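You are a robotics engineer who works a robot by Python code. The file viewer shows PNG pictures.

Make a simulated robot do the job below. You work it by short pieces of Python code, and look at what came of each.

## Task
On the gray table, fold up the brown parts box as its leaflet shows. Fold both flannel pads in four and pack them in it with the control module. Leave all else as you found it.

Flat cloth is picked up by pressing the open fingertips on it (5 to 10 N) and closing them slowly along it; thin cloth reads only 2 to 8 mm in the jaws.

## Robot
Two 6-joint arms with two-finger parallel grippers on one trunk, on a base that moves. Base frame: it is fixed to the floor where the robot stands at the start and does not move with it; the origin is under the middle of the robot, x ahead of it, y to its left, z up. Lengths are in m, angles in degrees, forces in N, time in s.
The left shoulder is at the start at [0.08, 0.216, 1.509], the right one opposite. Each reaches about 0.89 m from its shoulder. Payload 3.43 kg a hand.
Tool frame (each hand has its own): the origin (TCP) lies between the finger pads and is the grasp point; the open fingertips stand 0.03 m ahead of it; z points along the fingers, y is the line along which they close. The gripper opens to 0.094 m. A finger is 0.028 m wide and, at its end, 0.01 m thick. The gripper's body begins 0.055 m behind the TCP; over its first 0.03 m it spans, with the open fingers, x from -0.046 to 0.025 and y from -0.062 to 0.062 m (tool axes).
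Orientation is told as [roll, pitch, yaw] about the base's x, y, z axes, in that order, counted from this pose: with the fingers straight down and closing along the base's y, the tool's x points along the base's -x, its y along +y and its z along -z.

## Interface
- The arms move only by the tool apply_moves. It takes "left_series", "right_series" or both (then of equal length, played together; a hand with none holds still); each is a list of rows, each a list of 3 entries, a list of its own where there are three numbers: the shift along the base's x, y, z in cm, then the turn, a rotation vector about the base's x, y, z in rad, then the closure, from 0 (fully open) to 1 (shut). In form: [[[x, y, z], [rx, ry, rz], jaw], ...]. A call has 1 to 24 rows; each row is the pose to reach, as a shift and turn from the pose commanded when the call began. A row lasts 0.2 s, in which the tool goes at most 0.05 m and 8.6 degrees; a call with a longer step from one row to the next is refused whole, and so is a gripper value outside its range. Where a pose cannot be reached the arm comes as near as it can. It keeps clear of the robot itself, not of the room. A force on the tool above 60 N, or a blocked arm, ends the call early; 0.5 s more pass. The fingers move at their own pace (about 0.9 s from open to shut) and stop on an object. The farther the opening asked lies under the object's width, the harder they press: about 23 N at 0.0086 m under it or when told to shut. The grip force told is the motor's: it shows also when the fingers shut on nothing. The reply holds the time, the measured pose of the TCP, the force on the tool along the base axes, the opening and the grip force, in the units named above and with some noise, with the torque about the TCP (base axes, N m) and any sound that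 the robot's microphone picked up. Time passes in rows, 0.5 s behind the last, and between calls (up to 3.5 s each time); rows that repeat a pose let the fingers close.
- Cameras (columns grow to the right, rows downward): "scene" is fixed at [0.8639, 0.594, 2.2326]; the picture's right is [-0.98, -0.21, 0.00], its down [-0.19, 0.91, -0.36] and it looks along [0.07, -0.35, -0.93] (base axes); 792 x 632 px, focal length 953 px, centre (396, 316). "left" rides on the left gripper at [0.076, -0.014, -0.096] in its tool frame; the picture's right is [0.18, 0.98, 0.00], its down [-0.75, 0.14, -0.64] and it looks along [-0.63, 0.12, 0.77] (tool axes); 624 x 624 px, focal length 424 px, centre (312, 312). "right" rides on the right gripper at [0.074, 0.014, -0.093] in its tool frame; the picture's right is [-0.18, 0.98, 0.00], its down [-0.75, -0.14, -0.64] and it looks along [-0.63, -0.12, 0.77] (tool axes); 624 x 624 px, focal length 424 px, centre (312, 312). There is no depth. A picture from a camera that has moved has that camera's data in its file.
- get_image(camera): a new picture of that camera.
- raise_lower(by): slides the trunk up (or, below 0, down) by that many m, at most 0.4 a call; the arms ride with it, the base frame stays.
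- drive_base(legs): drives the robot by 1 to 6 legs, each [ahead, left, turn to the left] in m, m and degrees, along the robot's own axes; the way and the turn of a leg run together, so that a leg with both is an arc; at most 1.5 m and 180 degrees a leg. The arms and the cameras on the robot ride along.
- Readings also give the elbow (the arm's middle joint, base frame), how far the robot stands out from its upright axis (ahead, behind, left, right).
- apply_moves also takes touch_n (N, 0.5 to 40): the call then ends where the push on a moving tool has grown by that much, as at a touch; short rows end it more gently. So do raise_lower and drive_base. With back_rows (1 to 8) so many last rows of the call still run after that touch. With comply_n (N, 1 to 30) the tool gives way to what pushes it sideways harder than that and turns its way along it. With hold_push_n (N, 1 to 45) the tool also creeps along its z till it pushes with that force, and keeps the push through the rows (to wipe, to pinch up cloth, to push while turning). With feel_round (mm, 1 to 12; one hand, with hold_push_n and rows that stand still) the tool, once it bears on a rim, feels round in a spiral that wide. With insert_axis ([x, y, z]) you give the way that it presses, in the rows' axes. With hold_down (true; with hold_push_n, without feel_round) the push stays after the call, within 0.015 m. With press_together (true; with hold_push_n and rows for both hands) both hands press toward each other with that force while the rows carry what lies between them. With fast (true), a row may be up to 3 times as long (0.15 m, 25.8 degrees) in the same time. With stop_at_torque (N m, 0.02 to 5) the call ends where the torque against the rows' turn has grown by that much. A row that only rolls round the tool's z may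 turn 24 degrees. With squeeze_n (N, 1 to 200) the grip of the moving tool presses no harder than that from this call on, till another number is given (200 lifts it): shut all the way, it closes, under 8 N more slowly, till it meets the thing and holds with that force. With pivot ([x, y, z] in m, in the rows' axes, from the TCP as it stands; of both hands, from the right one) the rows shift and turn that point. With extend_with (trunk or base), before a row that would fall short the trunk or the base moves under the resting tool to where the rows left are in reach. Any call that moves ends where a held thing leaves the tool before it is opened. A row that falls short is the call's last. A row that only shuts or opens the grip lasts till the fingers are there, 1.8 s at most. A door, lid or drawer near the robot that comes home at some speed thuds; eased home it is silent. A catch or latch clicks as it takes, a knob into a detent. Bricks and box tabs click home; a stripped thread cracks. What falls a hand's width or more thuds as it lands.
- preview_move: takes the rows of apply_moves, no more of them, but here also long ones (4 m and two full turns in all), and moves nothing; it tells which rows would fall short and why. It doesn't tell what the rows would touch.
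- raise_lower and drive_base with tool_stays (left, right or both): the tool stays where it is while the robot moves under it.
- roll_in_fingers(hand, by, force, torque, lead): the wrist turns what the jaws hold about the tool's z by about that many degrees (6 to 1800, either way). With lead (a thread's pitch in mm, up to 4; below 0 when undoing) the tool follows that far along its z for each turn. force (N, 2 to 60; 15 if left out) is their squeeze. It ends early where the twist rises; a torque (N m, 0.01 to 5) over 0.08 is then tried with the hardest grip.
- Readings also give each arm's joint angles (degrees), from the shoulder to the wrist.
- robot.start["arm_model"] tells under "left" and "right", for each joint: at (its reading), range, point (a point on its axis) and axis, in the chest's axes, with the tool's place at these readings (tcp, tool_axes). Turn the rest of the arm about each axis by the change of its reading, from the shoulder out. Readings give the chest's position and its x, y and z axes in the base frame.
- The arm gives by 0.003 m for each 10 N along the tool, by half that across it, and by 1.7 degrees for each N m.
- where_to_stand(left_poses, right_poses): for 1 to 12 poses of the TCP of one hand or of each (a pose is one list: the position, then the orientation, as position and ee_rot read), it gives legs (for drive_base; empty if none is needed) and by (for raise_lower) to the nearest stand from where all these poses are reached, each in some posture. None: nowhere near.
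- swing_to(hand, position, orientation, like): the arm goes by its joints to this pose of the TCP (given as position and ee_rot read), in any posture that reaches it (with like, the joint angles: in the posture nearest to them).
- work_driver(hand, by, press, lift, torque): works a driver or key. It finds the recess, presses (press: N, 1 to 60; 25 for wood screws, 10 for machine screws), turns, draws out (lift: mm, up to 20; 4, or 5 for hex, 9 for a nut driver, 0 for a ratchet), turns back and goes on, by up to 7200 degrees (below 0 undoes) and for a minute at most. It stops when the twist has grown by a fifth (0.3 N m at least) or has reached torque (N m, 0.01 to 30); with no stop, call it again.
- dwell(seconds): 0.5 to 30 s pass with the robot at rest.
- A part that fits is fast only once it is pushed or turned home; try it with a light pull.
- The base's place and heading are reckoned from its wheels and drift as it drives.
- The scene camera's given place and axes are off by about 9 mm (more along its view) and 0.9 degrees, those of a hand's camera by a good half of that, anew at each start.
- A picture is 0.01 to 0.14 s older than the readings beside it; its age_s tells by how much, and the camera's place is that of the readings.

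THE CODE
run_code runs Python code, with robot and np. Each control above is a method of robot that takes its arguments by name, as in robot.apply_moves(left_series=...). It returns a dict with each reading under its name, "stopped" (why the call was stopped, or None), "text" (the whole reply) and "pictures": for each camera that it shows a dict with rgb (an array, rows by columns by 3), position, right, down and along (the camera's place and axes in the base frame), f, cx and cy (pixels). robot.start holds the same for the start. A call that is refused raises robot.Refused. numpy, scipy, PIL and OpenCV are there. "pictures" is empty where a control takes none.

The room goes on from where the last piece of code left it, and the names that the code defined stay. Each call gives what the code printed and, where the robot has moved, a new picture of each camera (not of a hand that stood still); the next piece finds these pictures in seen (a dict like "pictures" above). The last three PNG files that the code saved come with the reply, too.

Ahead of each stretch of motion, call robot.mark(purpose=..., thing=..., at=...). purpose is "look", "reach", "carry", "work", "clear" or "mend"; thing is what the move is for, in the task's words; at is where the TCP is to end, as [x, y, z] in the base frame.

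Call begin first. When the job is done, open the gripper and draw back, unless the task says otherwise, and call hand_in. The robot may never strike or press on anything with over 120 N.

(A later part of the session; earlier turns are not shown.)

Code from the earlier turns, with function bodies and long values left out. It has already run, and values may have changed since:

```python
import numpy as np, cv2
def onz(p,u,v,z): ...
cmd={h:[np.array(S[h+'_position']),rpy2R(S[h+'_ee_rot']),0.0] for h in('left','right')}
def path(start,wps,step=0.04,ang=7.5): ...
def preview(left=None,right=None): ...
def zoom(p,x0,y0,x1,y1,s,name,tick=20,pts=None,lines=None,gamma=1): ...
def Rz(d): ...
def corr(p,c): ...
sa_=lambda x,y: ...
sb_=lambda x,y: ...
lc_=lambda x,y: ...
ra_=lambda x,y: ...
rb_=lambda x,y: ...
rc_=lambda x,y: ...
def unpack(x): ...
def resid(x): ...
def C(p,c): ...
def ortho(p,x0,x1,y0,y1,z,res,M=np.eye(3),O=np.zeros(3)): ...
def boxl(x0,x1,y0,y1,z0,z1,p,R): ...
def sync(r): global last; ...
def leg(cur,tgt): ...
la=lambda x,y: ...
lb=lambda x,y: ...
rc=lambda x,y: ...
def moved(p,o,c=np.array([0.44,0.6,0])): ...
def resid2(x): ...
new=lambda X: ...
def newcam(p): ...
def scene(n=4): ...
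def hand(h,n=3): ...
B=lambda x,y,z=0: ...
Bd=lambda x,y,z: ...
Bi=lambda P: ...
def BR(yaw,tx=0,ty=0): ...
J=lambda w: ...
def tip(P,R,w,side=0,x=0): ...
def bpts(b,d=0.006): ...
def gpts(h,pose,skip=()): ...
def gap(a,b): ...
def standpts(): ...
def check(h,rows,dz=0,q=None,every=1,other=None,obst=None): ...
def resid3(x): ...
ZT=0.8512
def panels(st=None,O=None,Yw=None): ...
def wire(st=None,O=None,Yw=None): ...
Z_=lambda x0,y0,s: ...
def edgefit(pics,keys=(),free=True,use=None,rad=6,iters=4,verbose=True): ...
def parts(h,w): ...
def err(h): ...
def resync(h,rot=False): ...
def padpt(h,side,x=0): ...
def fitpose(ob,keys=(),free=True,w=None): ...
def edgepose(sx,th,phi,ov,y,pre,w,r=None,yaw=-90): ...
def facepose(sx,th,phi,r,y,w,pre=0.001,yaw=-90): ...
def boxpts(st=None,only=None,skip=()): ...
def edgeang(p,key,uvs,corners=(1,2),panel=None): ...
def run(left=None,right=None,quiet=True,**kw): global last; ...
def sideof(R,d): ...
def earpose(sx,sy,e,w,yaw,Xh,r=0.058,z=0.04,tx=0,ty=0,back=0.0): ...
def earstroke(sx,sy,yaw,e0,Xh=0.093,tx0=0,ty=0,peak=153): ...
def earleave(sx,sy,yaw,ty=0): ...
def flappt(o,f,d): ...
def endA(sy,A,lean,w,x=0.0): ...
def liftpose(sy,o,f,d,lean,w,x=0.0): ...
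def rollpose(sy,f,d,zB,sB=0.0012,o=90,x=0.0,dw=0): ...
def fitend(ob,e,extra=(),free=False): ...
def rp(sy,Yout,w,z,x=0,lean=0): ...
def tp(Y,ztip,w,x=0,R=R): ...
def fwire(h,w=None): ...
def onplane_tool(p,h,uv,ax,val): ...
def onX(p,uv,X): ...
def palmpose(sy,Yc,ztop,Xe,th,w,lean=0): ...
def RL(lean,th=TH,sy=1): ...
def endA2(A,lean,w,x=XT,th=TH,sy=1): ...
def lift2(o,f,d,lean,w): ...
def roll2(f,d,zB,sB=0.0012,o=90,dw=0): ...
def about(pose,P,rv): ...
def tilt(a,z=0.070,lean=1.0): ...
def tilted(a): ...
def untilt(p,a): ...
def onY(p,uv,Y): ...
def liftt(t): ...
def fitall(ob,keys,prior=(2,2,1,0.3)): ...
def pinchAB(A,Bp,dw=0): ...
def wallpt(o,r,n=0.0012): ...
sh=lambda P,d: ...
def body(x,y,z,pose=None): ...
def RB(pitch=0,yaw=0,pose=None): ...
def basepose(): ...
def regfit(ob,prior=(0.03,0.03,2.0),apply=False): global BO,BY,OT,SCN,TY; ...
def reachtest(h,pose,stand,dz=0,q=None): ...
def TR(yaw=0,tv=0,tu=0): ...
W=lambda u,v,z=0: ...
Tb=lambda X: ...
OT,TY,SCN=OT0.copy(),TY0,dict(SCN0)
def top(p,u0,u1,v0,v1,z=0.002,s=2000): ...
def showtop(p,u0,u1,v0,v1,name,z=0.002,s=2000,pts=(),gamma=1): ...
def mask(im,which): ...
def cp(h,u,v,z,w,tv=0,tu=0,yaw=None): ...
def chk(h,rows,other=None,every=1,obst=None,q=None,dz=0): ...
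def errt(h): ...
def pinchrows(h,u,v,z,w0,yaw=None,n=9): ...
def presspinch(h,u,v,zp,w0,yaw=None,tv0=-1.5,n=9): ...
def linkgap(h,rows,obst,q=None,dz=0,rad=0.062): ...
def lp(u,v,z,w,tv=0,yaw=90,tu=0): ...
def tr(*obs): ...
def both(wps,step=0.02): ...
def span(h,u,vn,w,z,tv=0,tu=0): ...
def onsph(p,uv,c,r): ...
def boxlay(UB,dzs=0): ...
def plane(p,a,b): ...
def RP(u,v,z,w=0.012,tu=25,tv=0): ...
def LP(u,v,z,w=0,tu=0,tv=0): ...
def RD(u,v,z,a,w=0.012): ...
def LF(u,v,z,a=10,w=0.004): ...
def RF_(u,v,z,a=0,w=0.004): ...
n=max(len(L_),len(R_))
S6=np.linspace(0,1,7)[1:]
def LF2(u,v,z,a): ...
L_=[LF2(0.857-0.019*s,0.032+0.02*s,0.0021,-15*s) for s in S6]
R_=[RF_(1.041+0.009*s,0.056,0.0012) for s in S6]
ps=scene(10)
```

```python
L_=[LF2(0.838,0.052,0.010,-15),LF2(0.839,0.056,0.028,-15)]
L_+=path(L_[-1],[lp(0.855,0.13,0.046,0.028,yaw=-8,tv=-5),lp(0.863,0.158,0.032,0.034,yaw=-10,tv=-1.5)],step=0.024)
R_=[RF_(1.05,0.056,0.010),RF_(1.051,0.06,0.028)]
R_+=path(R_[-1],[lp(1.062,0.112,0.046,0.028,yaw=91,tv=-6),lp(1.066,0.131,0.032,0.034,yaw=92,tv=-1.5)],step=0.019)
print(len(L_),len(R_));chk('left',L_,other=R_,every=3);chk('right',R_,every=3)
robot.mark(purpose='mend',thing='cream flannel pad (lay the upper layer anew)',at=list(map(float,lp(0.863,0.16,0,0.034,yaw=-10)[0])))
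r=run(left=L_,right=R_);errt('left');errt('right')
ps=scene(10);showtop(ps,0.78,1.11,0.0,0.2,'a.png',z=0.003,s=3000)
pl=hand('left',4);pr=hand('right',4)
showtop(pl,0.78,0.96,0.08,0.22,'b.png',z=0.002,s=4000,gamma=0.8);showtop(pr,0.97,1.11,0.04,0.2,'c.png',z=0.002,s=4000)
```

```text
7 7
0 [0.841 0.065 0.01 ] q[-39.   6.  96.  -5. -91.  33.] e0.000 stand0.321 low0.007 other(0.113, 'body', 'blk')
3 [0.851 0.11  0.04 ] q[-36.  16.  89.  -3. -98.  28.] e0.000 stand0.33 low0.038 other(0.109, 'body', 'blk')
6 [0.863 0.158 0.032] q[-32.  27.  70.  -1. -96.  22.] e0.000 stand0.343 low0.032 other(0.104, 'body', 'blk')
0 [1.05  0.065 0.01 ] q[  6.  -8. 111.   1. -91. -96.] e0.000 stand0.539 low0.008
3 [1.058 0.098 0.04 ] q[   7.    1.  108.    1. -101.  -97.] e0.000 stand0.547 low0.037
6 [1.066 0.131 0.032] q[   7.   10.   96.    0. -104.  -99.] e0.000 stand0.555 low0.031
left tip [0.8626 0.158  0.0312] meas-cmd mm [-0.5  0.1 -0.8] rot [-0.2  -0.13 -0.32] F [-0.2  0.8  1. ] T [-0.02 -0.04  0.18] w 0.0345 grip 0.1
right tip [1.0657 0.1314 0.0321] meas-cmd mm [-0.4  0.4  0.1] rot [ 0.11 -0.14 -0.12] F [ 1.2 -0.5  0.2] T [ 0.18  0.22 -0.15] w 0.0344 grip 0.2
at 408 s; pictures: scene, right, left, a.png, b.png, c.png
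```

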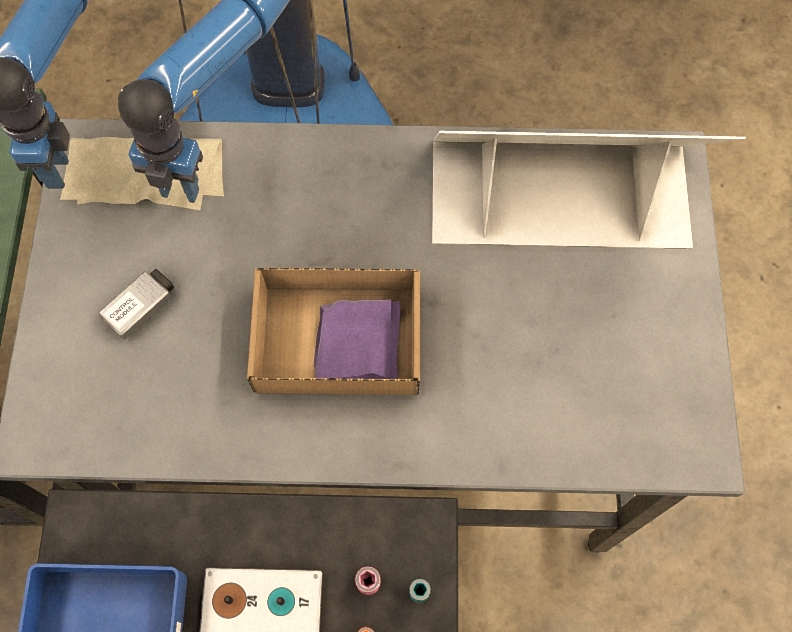

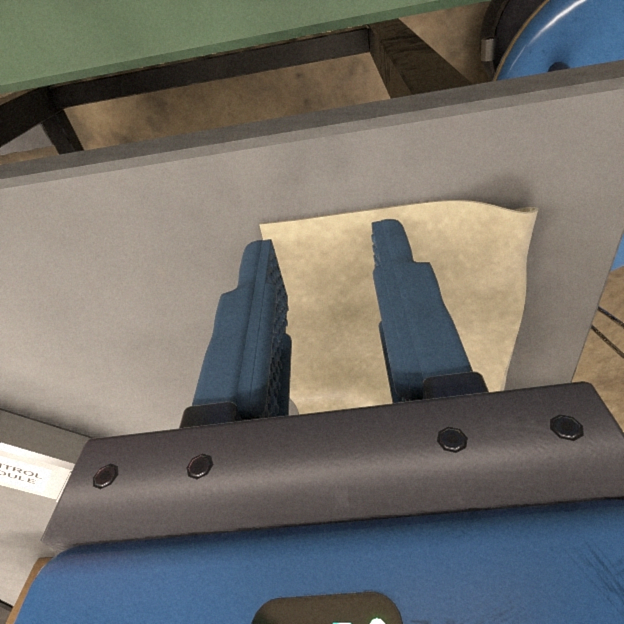

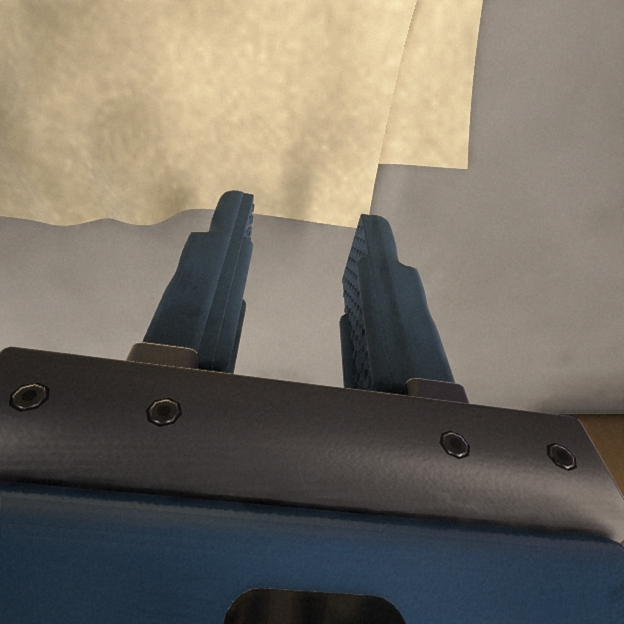

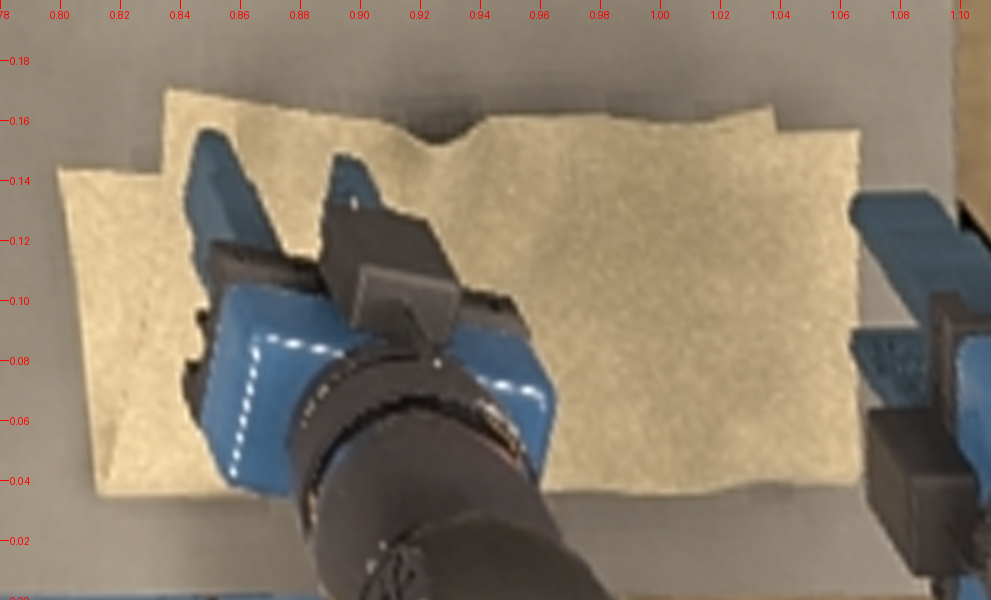

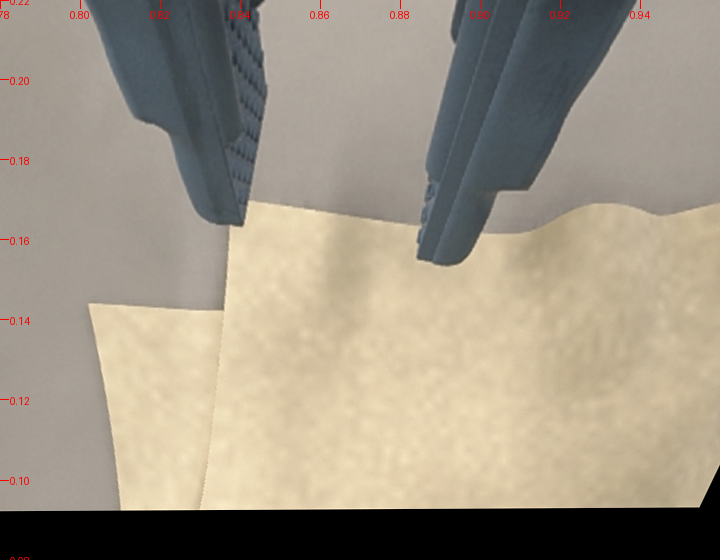

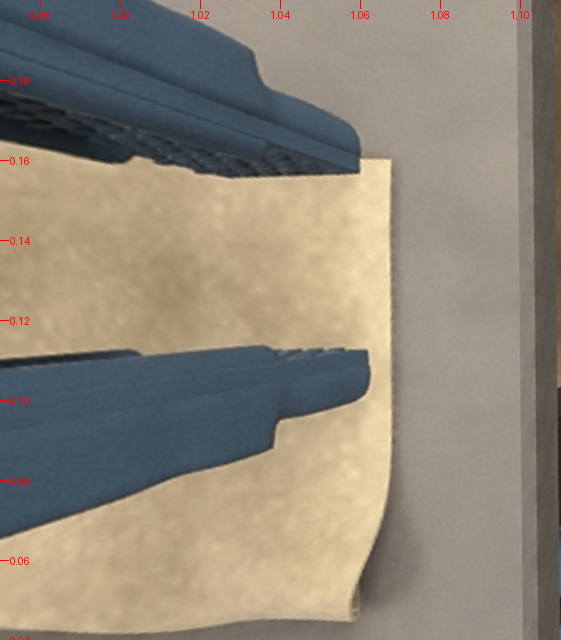

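```python
def pinch1(u,v,yaw,w0=0.034,we=0.002):
    return [lp(u,v,z,w,yaw=yaw) for z,w in ((0.016,w0),(0.005,w0),(-0.0005,w0),(-0.0024,w0),(-0.0027,w0),(-0.0027,0.028),(-0.0027,0.021),(-0.0026,0.014),(-0.001,we),(0.002,we),(0.007,we),(0.015,we),(0.025,we))]
L_=pinch1(0.866,0.159,-8);R_=pinch1(1.065,0.133,91)
r=run(left=L_,right=R_);errt('left');errt('right')
ps=scene(10);showtop(ps,0.78,1.11,0.0,0.2,'a.png',z=0.003,s=3000)
```

```text
left tip [0.8661 0.1592 0.0246] meas-cmd mm [ 0.1  0.2 -0.4] rot [ 0.1  -0.01 -0.32] F [-1.5  0.7 -0.5] T [-0.06 -0.19  0.01] w 0.003 grip 3.0
right tip [1.0646 0.1333 0.0248] meas-cmd mm [-0.6  0.2 -0.2] rot [ 0.11 -0.3  -0.02] F [ 0.3 -1.3  0. ] T [ 0.25  0.13 -0.12] w 0.002 grip 0.0
at 413 s; pictures: scene, right, left, a.png
```

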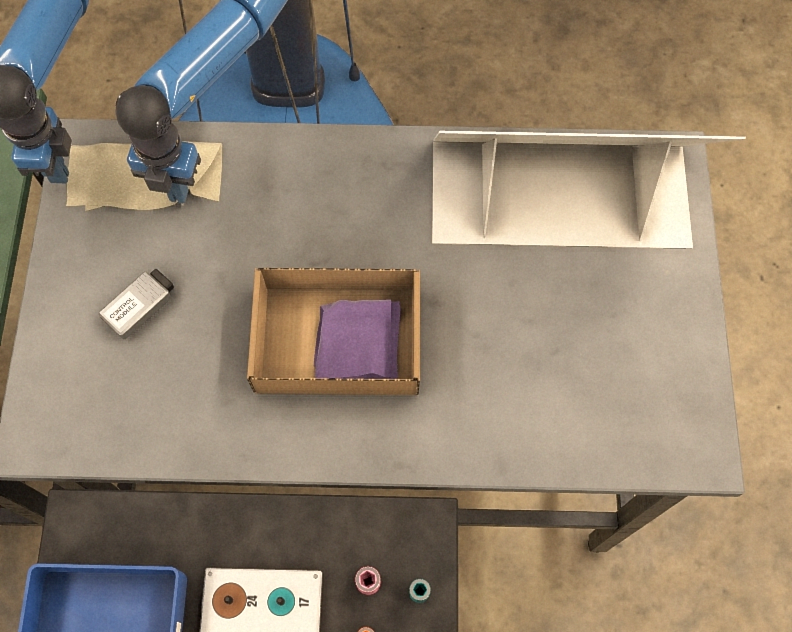

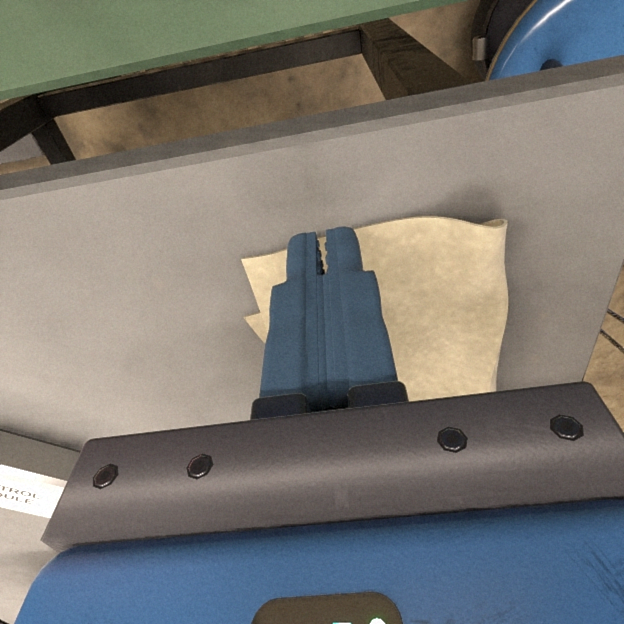

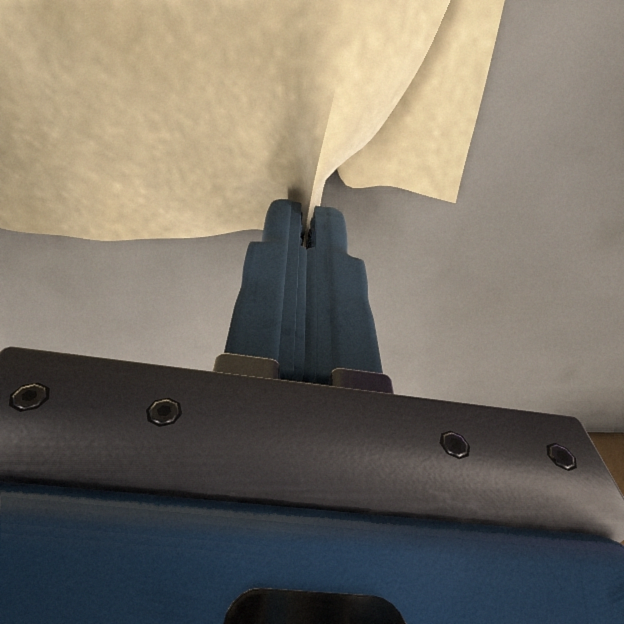

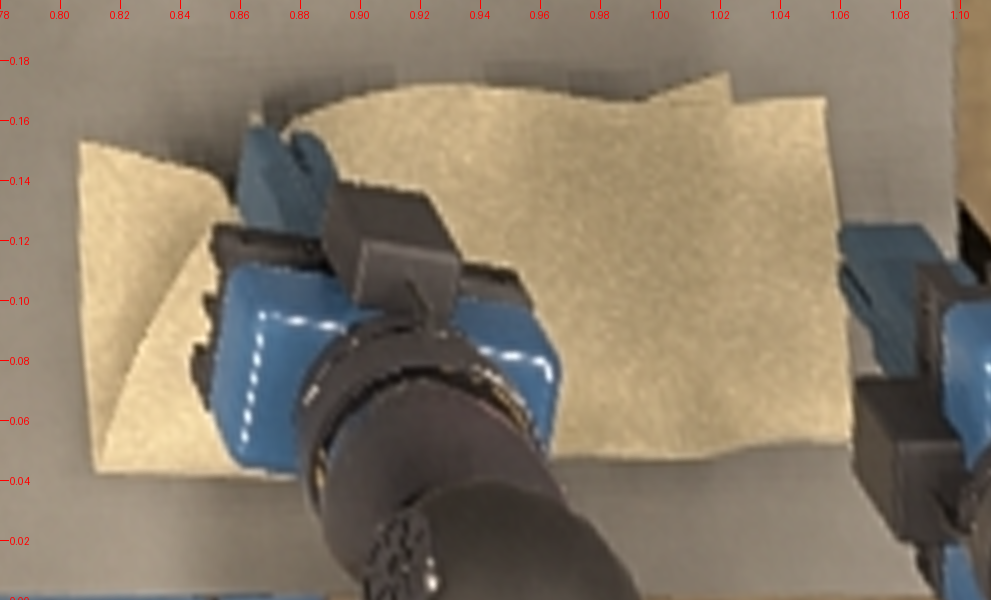

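```python
pr=hand('right',4);pl=hand('left',6)
print(Tb(onz(pr,242,259,ZT+0.002)).round(3),Tb(onz(pr,245,319,ZT+0.002)).round(3),Tb(onz(pr,400,217,ZT+0.002)).round(3))
zoom(pl,260,60,480,260,4,'b.png',gamma=0.7)
R_=[lp(1.059,0.137,0.024,0.02,yaw=92),lp(1.053,0.141,0.022,0.036,yaw=93)]+pinch1(1.051,0.141,93,w0=0.036)
r=run(right=R_);errt('right');errt('left')
ps=scene(10);showtop(ps,0.78,1.11,0.0,0.2,'a.png',z=0.003,s=3000)
```

```text
[1.056 0.171 0.002] [1.023 0.179 0.002] [1.065 0.103 0.002]
right tip [1.0504 0.1411 0.0252] meas-cmd mm [-0.7  0.2  0.2] rot [-0.19 -0.21  0.08] F [ 0.7 -1.3 -1.2] T [ 0.18  0.19 -0.07] w 0.0025 grip 22.8
left tip [0.866  0.159  0.0245] meas-cmd mm [ 0.  -0.  -0.5] rot [ 0.1  -0.01 -0.32] F [-1.   0.5  0.1] T [-0.05 -0.12  0.03] w 0.003 grip 3.0
at 418 s; pictures: scene, right, b.png, a.png
```

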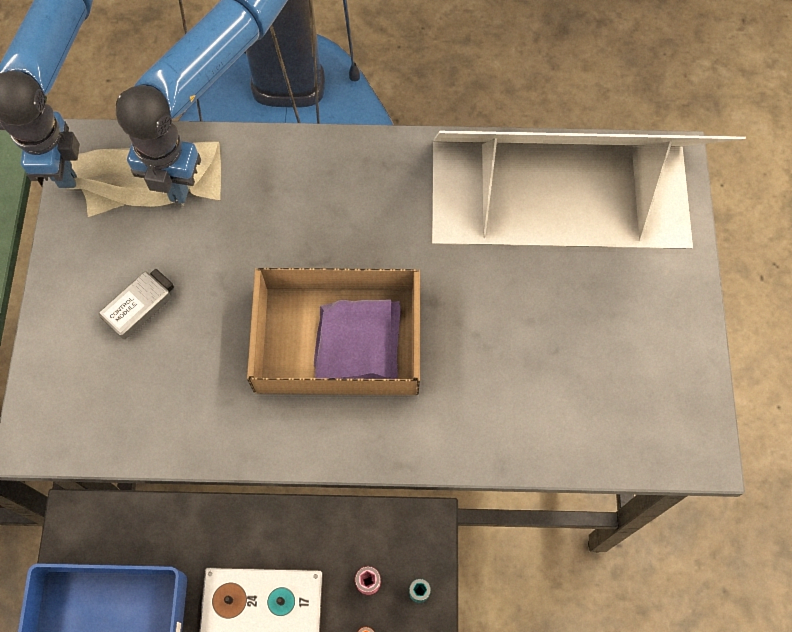

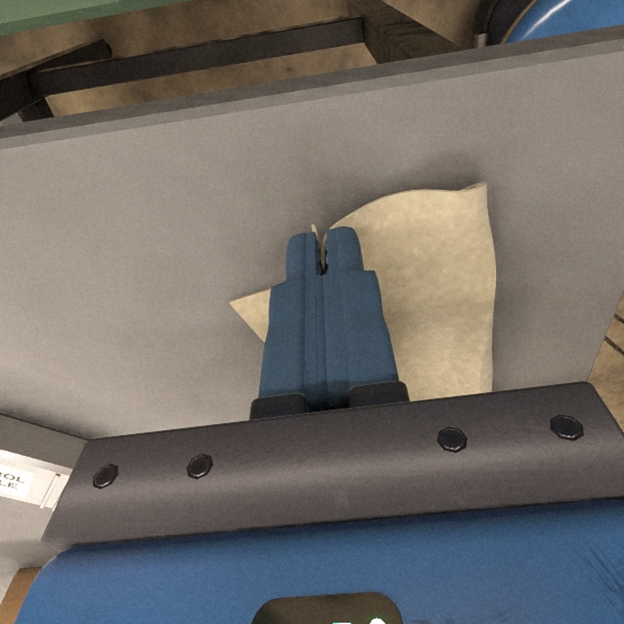

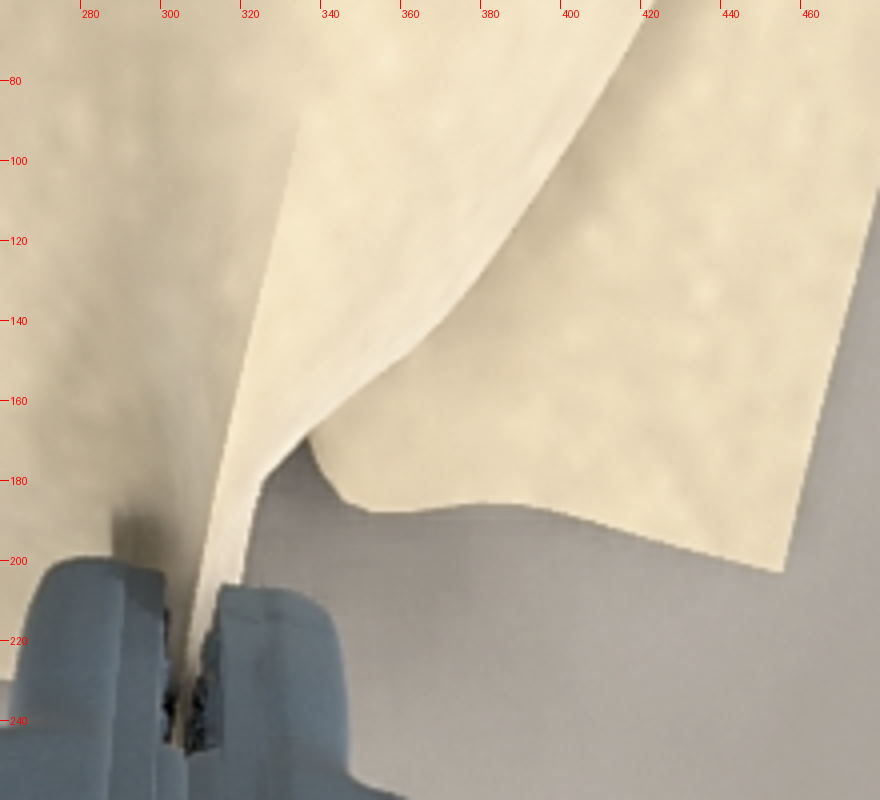

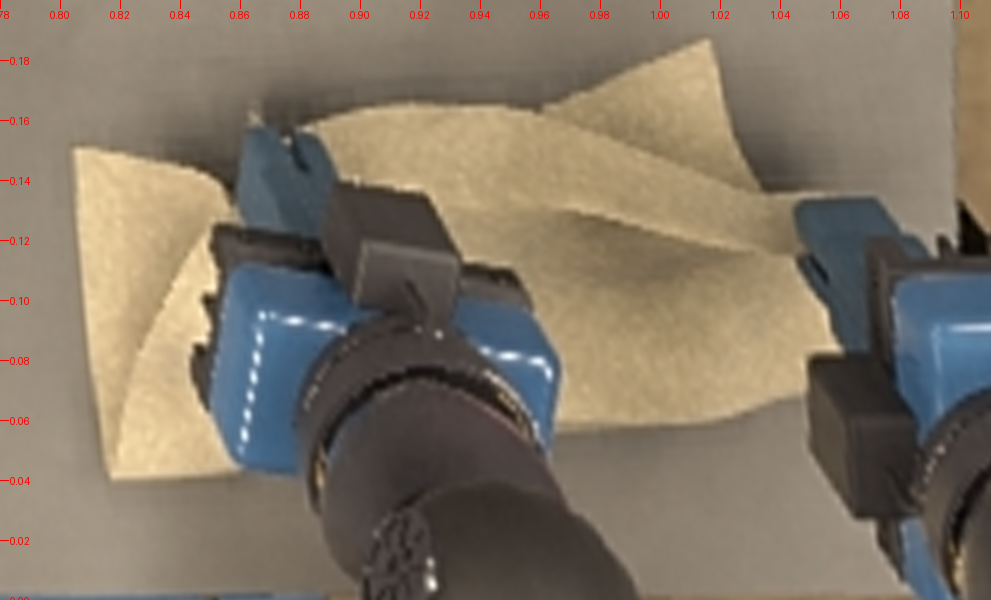

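```python
WE=0.002
wl=[(0.862,0.148,0.048,-8,-6),(0.858,0.128,0.072,-15,-3),(0.853,0.102,0.092,-22,0),(0.849,0.074,0.103,-29,3),(0.846,0.046,0.106,-35,5)]
wr=[(1.049,0.134,0.038,-4,94),(1.047,0.122,0.053,-9,96),(1.044,0.106,0.066,-14,98),(1.04,0.09,0.074,-18,99),(1.037,0.073,0.077,-22,100)]
L_=[lp(u,v,z,WE,tv=tv,yaw=a) for u,v,z,tv,a in wl];R_=[lp(u,v,z,WE,tv=tv,yaw=a) for u,v,z,tv,a in wr]
L_=path(cmd['left'],L_,ang=8.4);R_=path(cmd['right'],R_,ang=8.4);print(len(L_),len(R_))
chk('left',L_,other=R_,every=2);chk('right',R_,every=2)
n=max(len(L_),len(R_));preview(left=L_+[L_[-1]]*(n-len(L_)),right=R_+[R_[-1]]*(n-len(R_)))
print([round(float(np.linalg.norm(W(*a[:3])-W(*b[:3]))),3) for a,b in zip(wl,wr)])
```

```text
5 5
0 [0.862 0.148 0.048] q[-35.  22.  81.  -5. -96.  28.] e0.000 stand0.343 low0.046 other(0.086, 'body', 'blk')
2 [0.853 0.102 0.092] q[-42.  10. 104. -15. -97.  38.] e0.000 stand0.338 low0.087 other(0.091, 'body', 'blk')
4 [0.846 0.046 0.106] q[-53.  -2. 116. -27. -91.  52.] e0.000 stand0.344 low0.097 other(0.094, 'body', 'blk')
0 [1.049 0.134 0.038] q[   5.    8.   99.    0. -103.  -98.] e0.000 stand0.537 low0.037
2 [1.044 0.106 0.066] q[   5.   -1.  114.    1.  -99. -102.] e0.000 stand0.532 low0.063
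4 [1.037 0.073 0.077] q[   4.  -11.  124.    2.  -91. -104.] e0.000 stand0.528 low0.072
every row is in reach
[0.188, 0.19, 0.193, 0.194, 0.195]
at 418 s; pictures: scene
```

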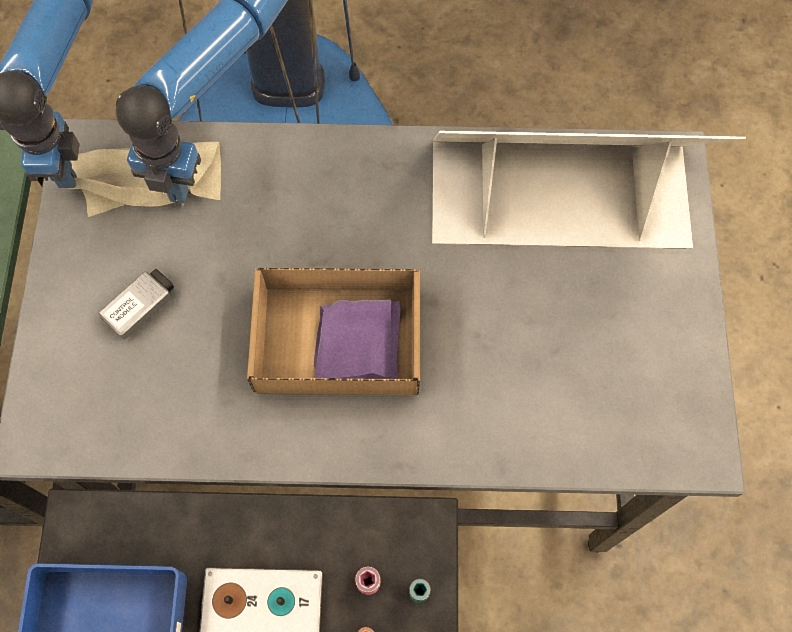

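```python
robot.mark(purpose='mend',thing='cream flannel pad (lay the upper layer anew)',at=list(map(float,L_[3][0])))
r=run(left=L_[:4],right=R_[:4]);errt('left');errt('right')
ps=scene(10);showtop(ps,0.76,1.11,-0.04,0.22,'a.png',z=0.003,s=3000)
```

```text
left tip [0.8488 0.0746 0.1027] meas-cmd mm [-0.3  0.7 -0.2] rot [-0.25 -0.05 -0.17] F [1.5 1.2 0.5] T [-0.08 -0.04  0.12] w 0.003 grip 3.4
right tip [1.04   0.0899 0.074 ] meas-cmd mm [ 0.  -0.2 -0. ] rot [ 0.21  0.   -0.18] F [-0.7 -0.7  1.2] T [-0.02  0.08 -0.11] w 0.0025 grip 22.8
at 419 s; pictures: scene, right, left, a.png
```

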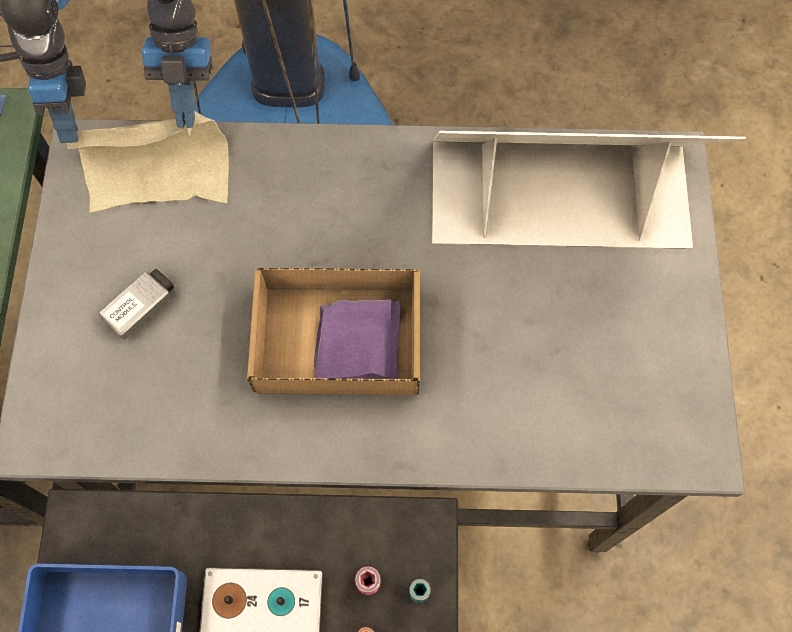

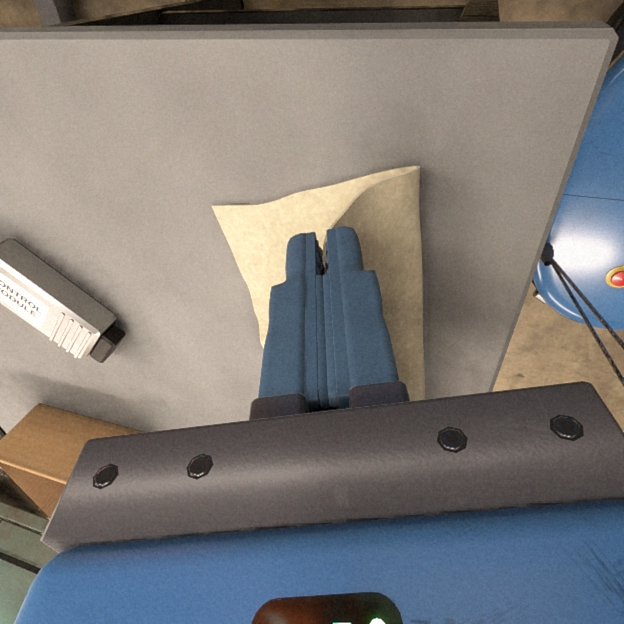

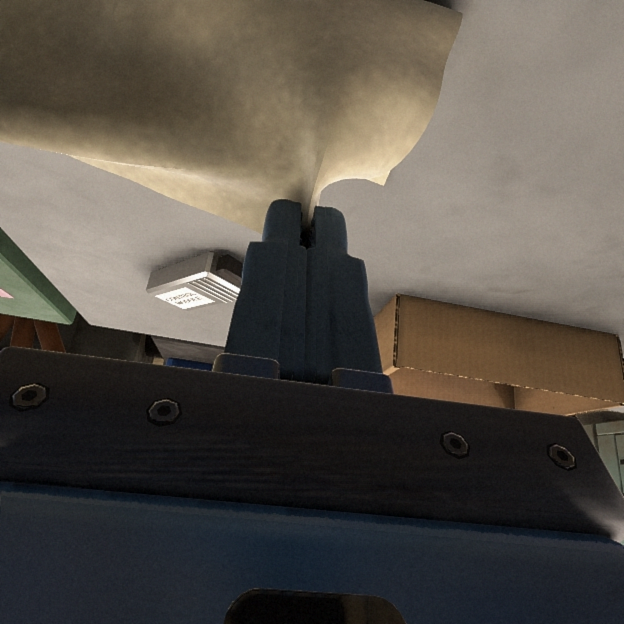

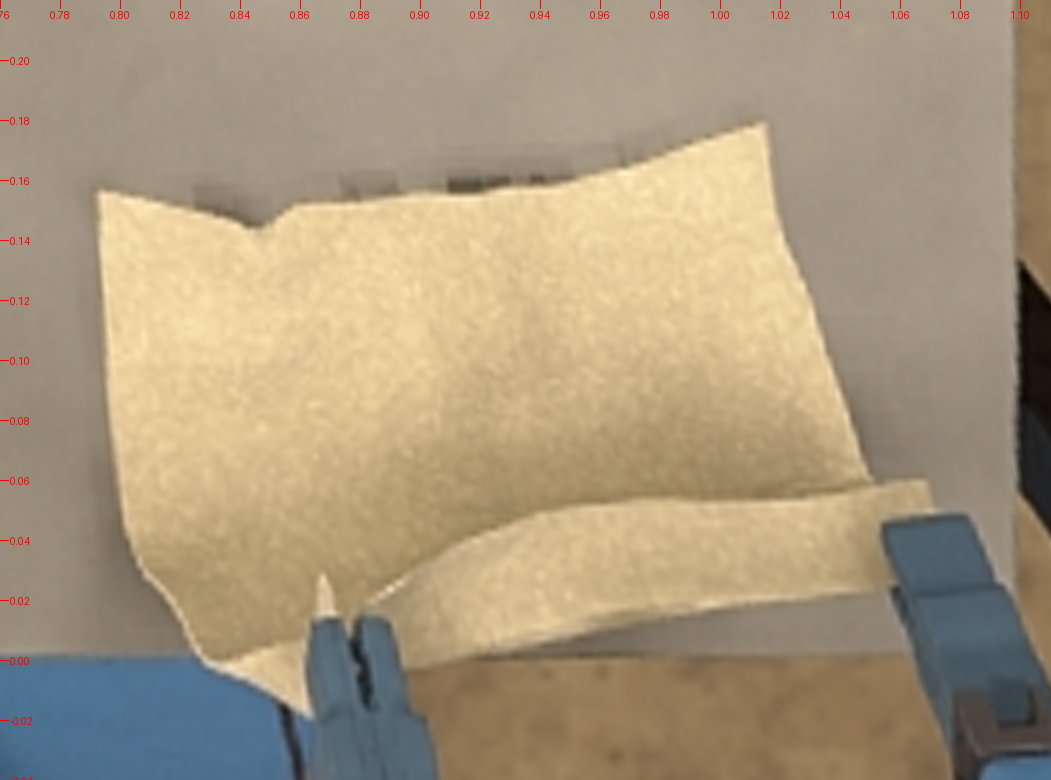

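```python
wl=[(0.845,0.097,0.088,-24,2),(0.841,0.117,0.065,-18,1),(0.837,0.130,0.040,-11,0),(0.836,0.134,0.020,-5,-1),(0.836,0.134,0.010,-1,-1),(0.836,0.134,0.006,0,-1)]
wr=[(1.034,0.104,0.062,-18,100),(1.027,0.117,0.047,-18,101),(1.022,0.126,0.031,-17,101),(1.020,0.126,0.016,-13,101),(1.020,0.125,0.009,-6,101),(1.020,0.125,0.006,0,101)]
L_=[lp(u,v,z,WE,tv=tv,yaw=a) for u,v,z,tv,a in wl];R_=[lp(u,v,z,WE,tv=tv,yaw=a) for u,v,z,tv,a in wr]
chk('left',L_,other=R_,every=2)
r=run(left=L_,right=R_);errt('left');errt('right')
ps=scene(10);showtop(ps,0.76,1.11,-0.0,0.22,'a.png',z=0.003,s=3000)
```

```text
0 [0.845 0.097 0.088] q[-42.   7. 106. -16. -95.  40.] e0.000 stand0.329 low0.082 other(0.089, 'body', 'blk')
2 [0.837 0.13  0.04 ] q[-34.  15.  89.  -6. -95.  33.] e0.000 stand0.32 low0.037 other(0.085, 'body', 'blk')
4 [0.836 0.134 0.01 ] q[-31.  21.  76.  -1. -96.  30.] e0.000 stand0.319 low0.010 other(0.084, 'body', 'blk')
5 [0.836 0.134 0.006] q[-31.  22.  74.  -0. -96.  30.] e0.000 stand0.319 low0.006 other(0.084, 'body', 'blk')
left tip [0.8357 0.1338 0.0055] meas-cmd mm [-0.5 -0.2 -0.5] rot [-0.   -0.2  -0.22] F [-1.   0.8  0.7] T [-0.14 -0.06  0.17] w 0.003 grip 3.2
right tip [1.0194 0.1255 0.0061] meas-cmd mm [-0.8  0.5  0.1] rot [-0.04 -0.31 -0.22] F [ 1.1 -0.7  1.4] T [0.05 0.21 0.06] w 0.0029 grip 3.2
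at 422 s; pictures: scene, right, left, a.png
```

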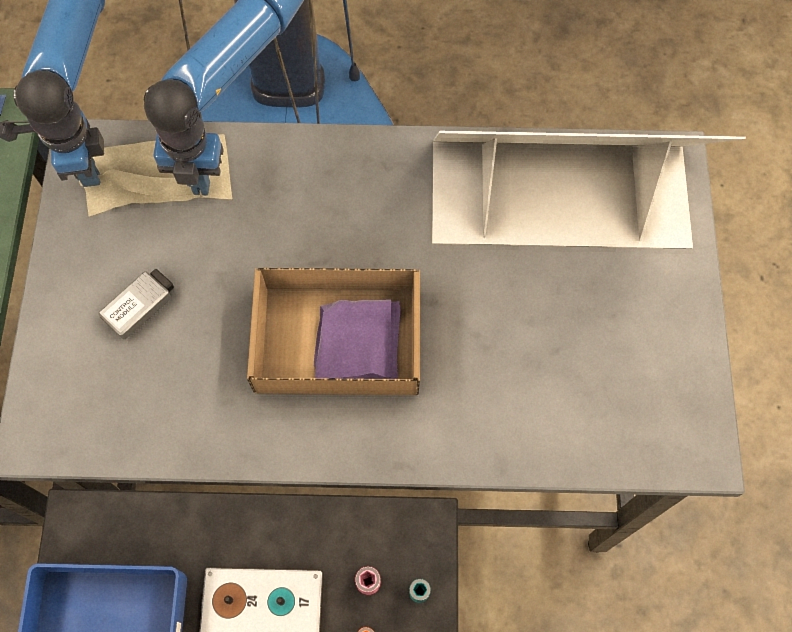

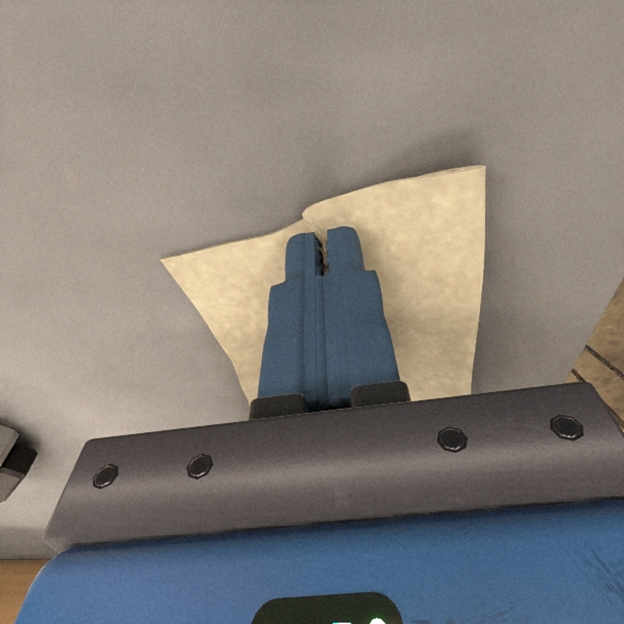

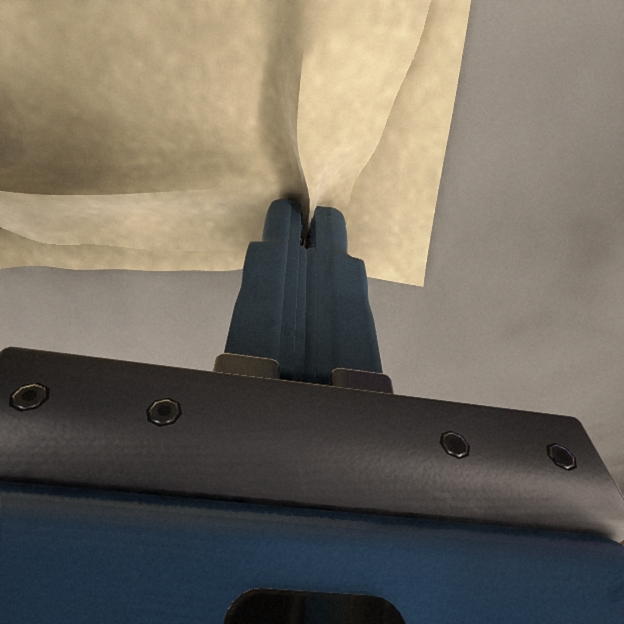

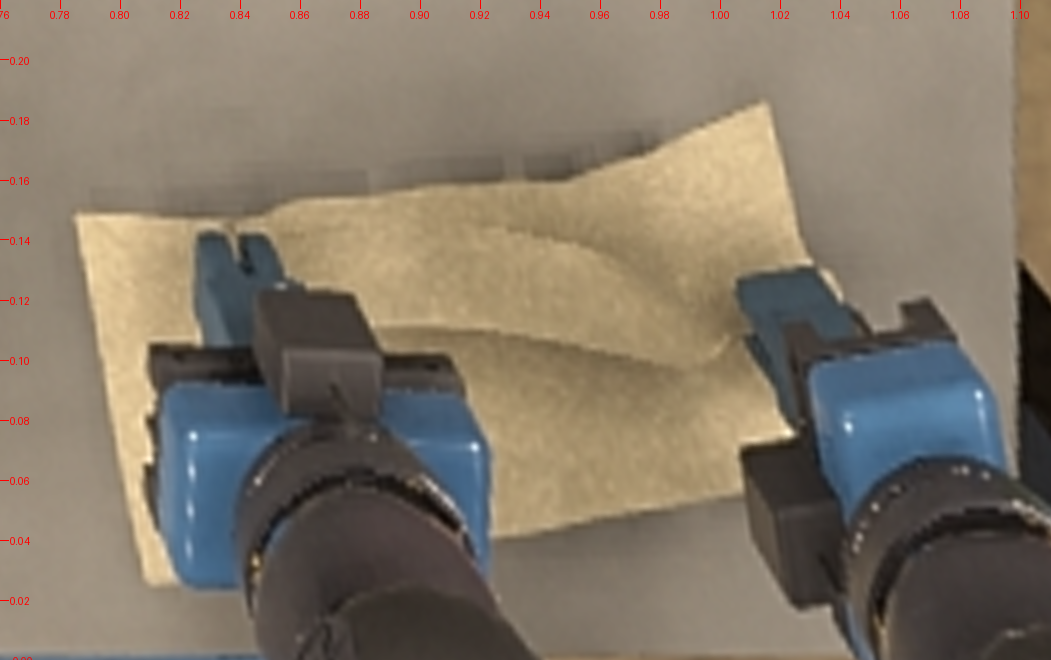

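```python
pr=hand('right',8);zoom(pr,250,170,400,300,6,'b.png',gamma=1.2)
ps=scene(16);zoom(ps,65,150,165,225,10,'a.png',gamma=1.4)
```

```text
at 422 s; pictures: b.png, a.png
```

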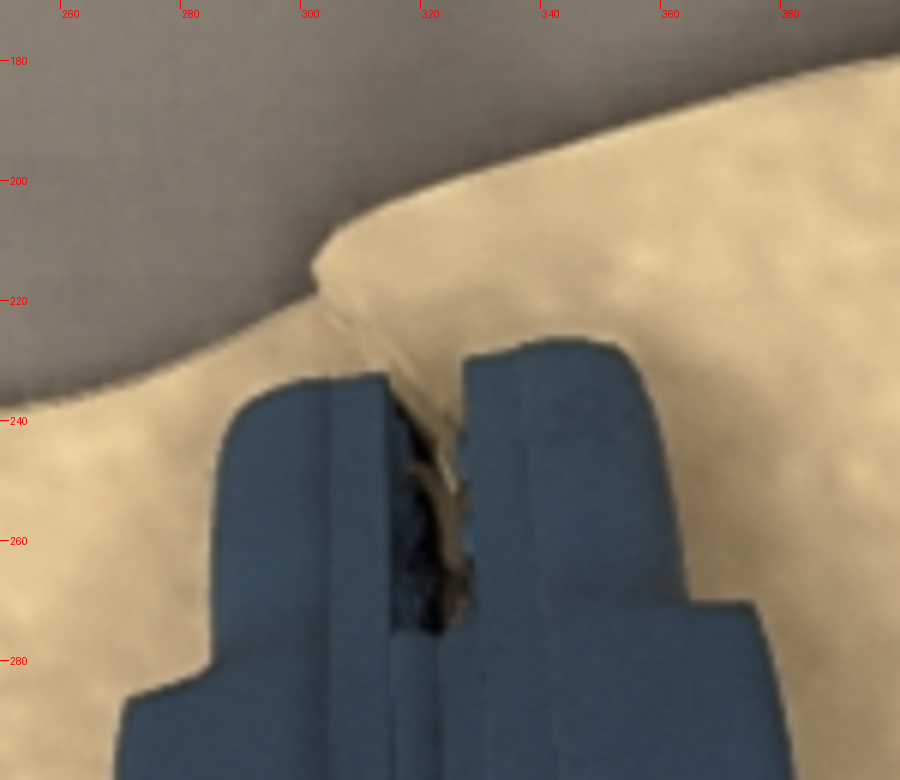

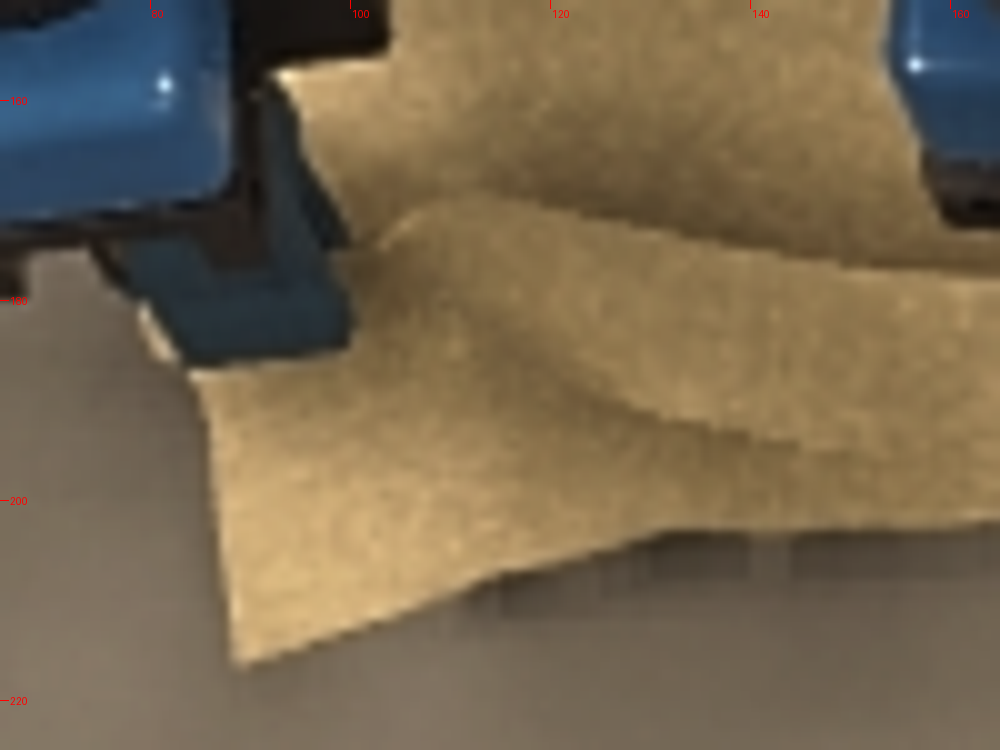

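```python
def spanR(vn,w,z,u=1.020,a=11):
    d=np.array([-np.sin(np.radians(a)),np.cos(np.radians(a))]);c=np.array([u,0.125])+d*(vn+w/2);return lp(c[0],c[1],z,w,yaw=90+a)
def spanL(up,w,z,v=0.134): return lp(up-w/2,v,z,w,yaw=-1)
R_=[spanR(vn,w,z) for vn,w,z in((0.003,WE,0.007),(0.005,0.016,0.007),(0.007,0.030,0.007),(0.009,0.044,0.007),(0.013,0.046,0.009))]
L_=[spanL(up,w,z) for up,w,z in((0.834,WE,0.007),(0.833,0.016,0.007),(0.832,0.030,0.007),(0.831,0.042,0.007),(0.828,0.044,0.009))]
r=run(left=L_,right=R_);errt('left');errt('right')
ps=scene(10);showtop(ps,0.76,1.11,-0.0,0.22,'a.png',z=0.003,s=3000)
```

```text
left tip [0.8057 0.1337 0.0084] meas-cmd mm [-0.5 -0.4 -0.6] rot [ 0.09 -0.3  -0.22] F [0.2 0.5 1.5] T [0.22 0.11 0.  ] w 0.044 grip 0.0
right tip [1.0129 0.1603 0.0088] meas-cmd mm [-0.3  0.1 -0.2] rot [-0.16 -0.23 -0.22] F [ 2.  -1.7  0.4] T [ 0.13  0.44 -0.03] w 0.0458 grip 0.1
at 423 s; pictures: scene, right, left, a.png
```

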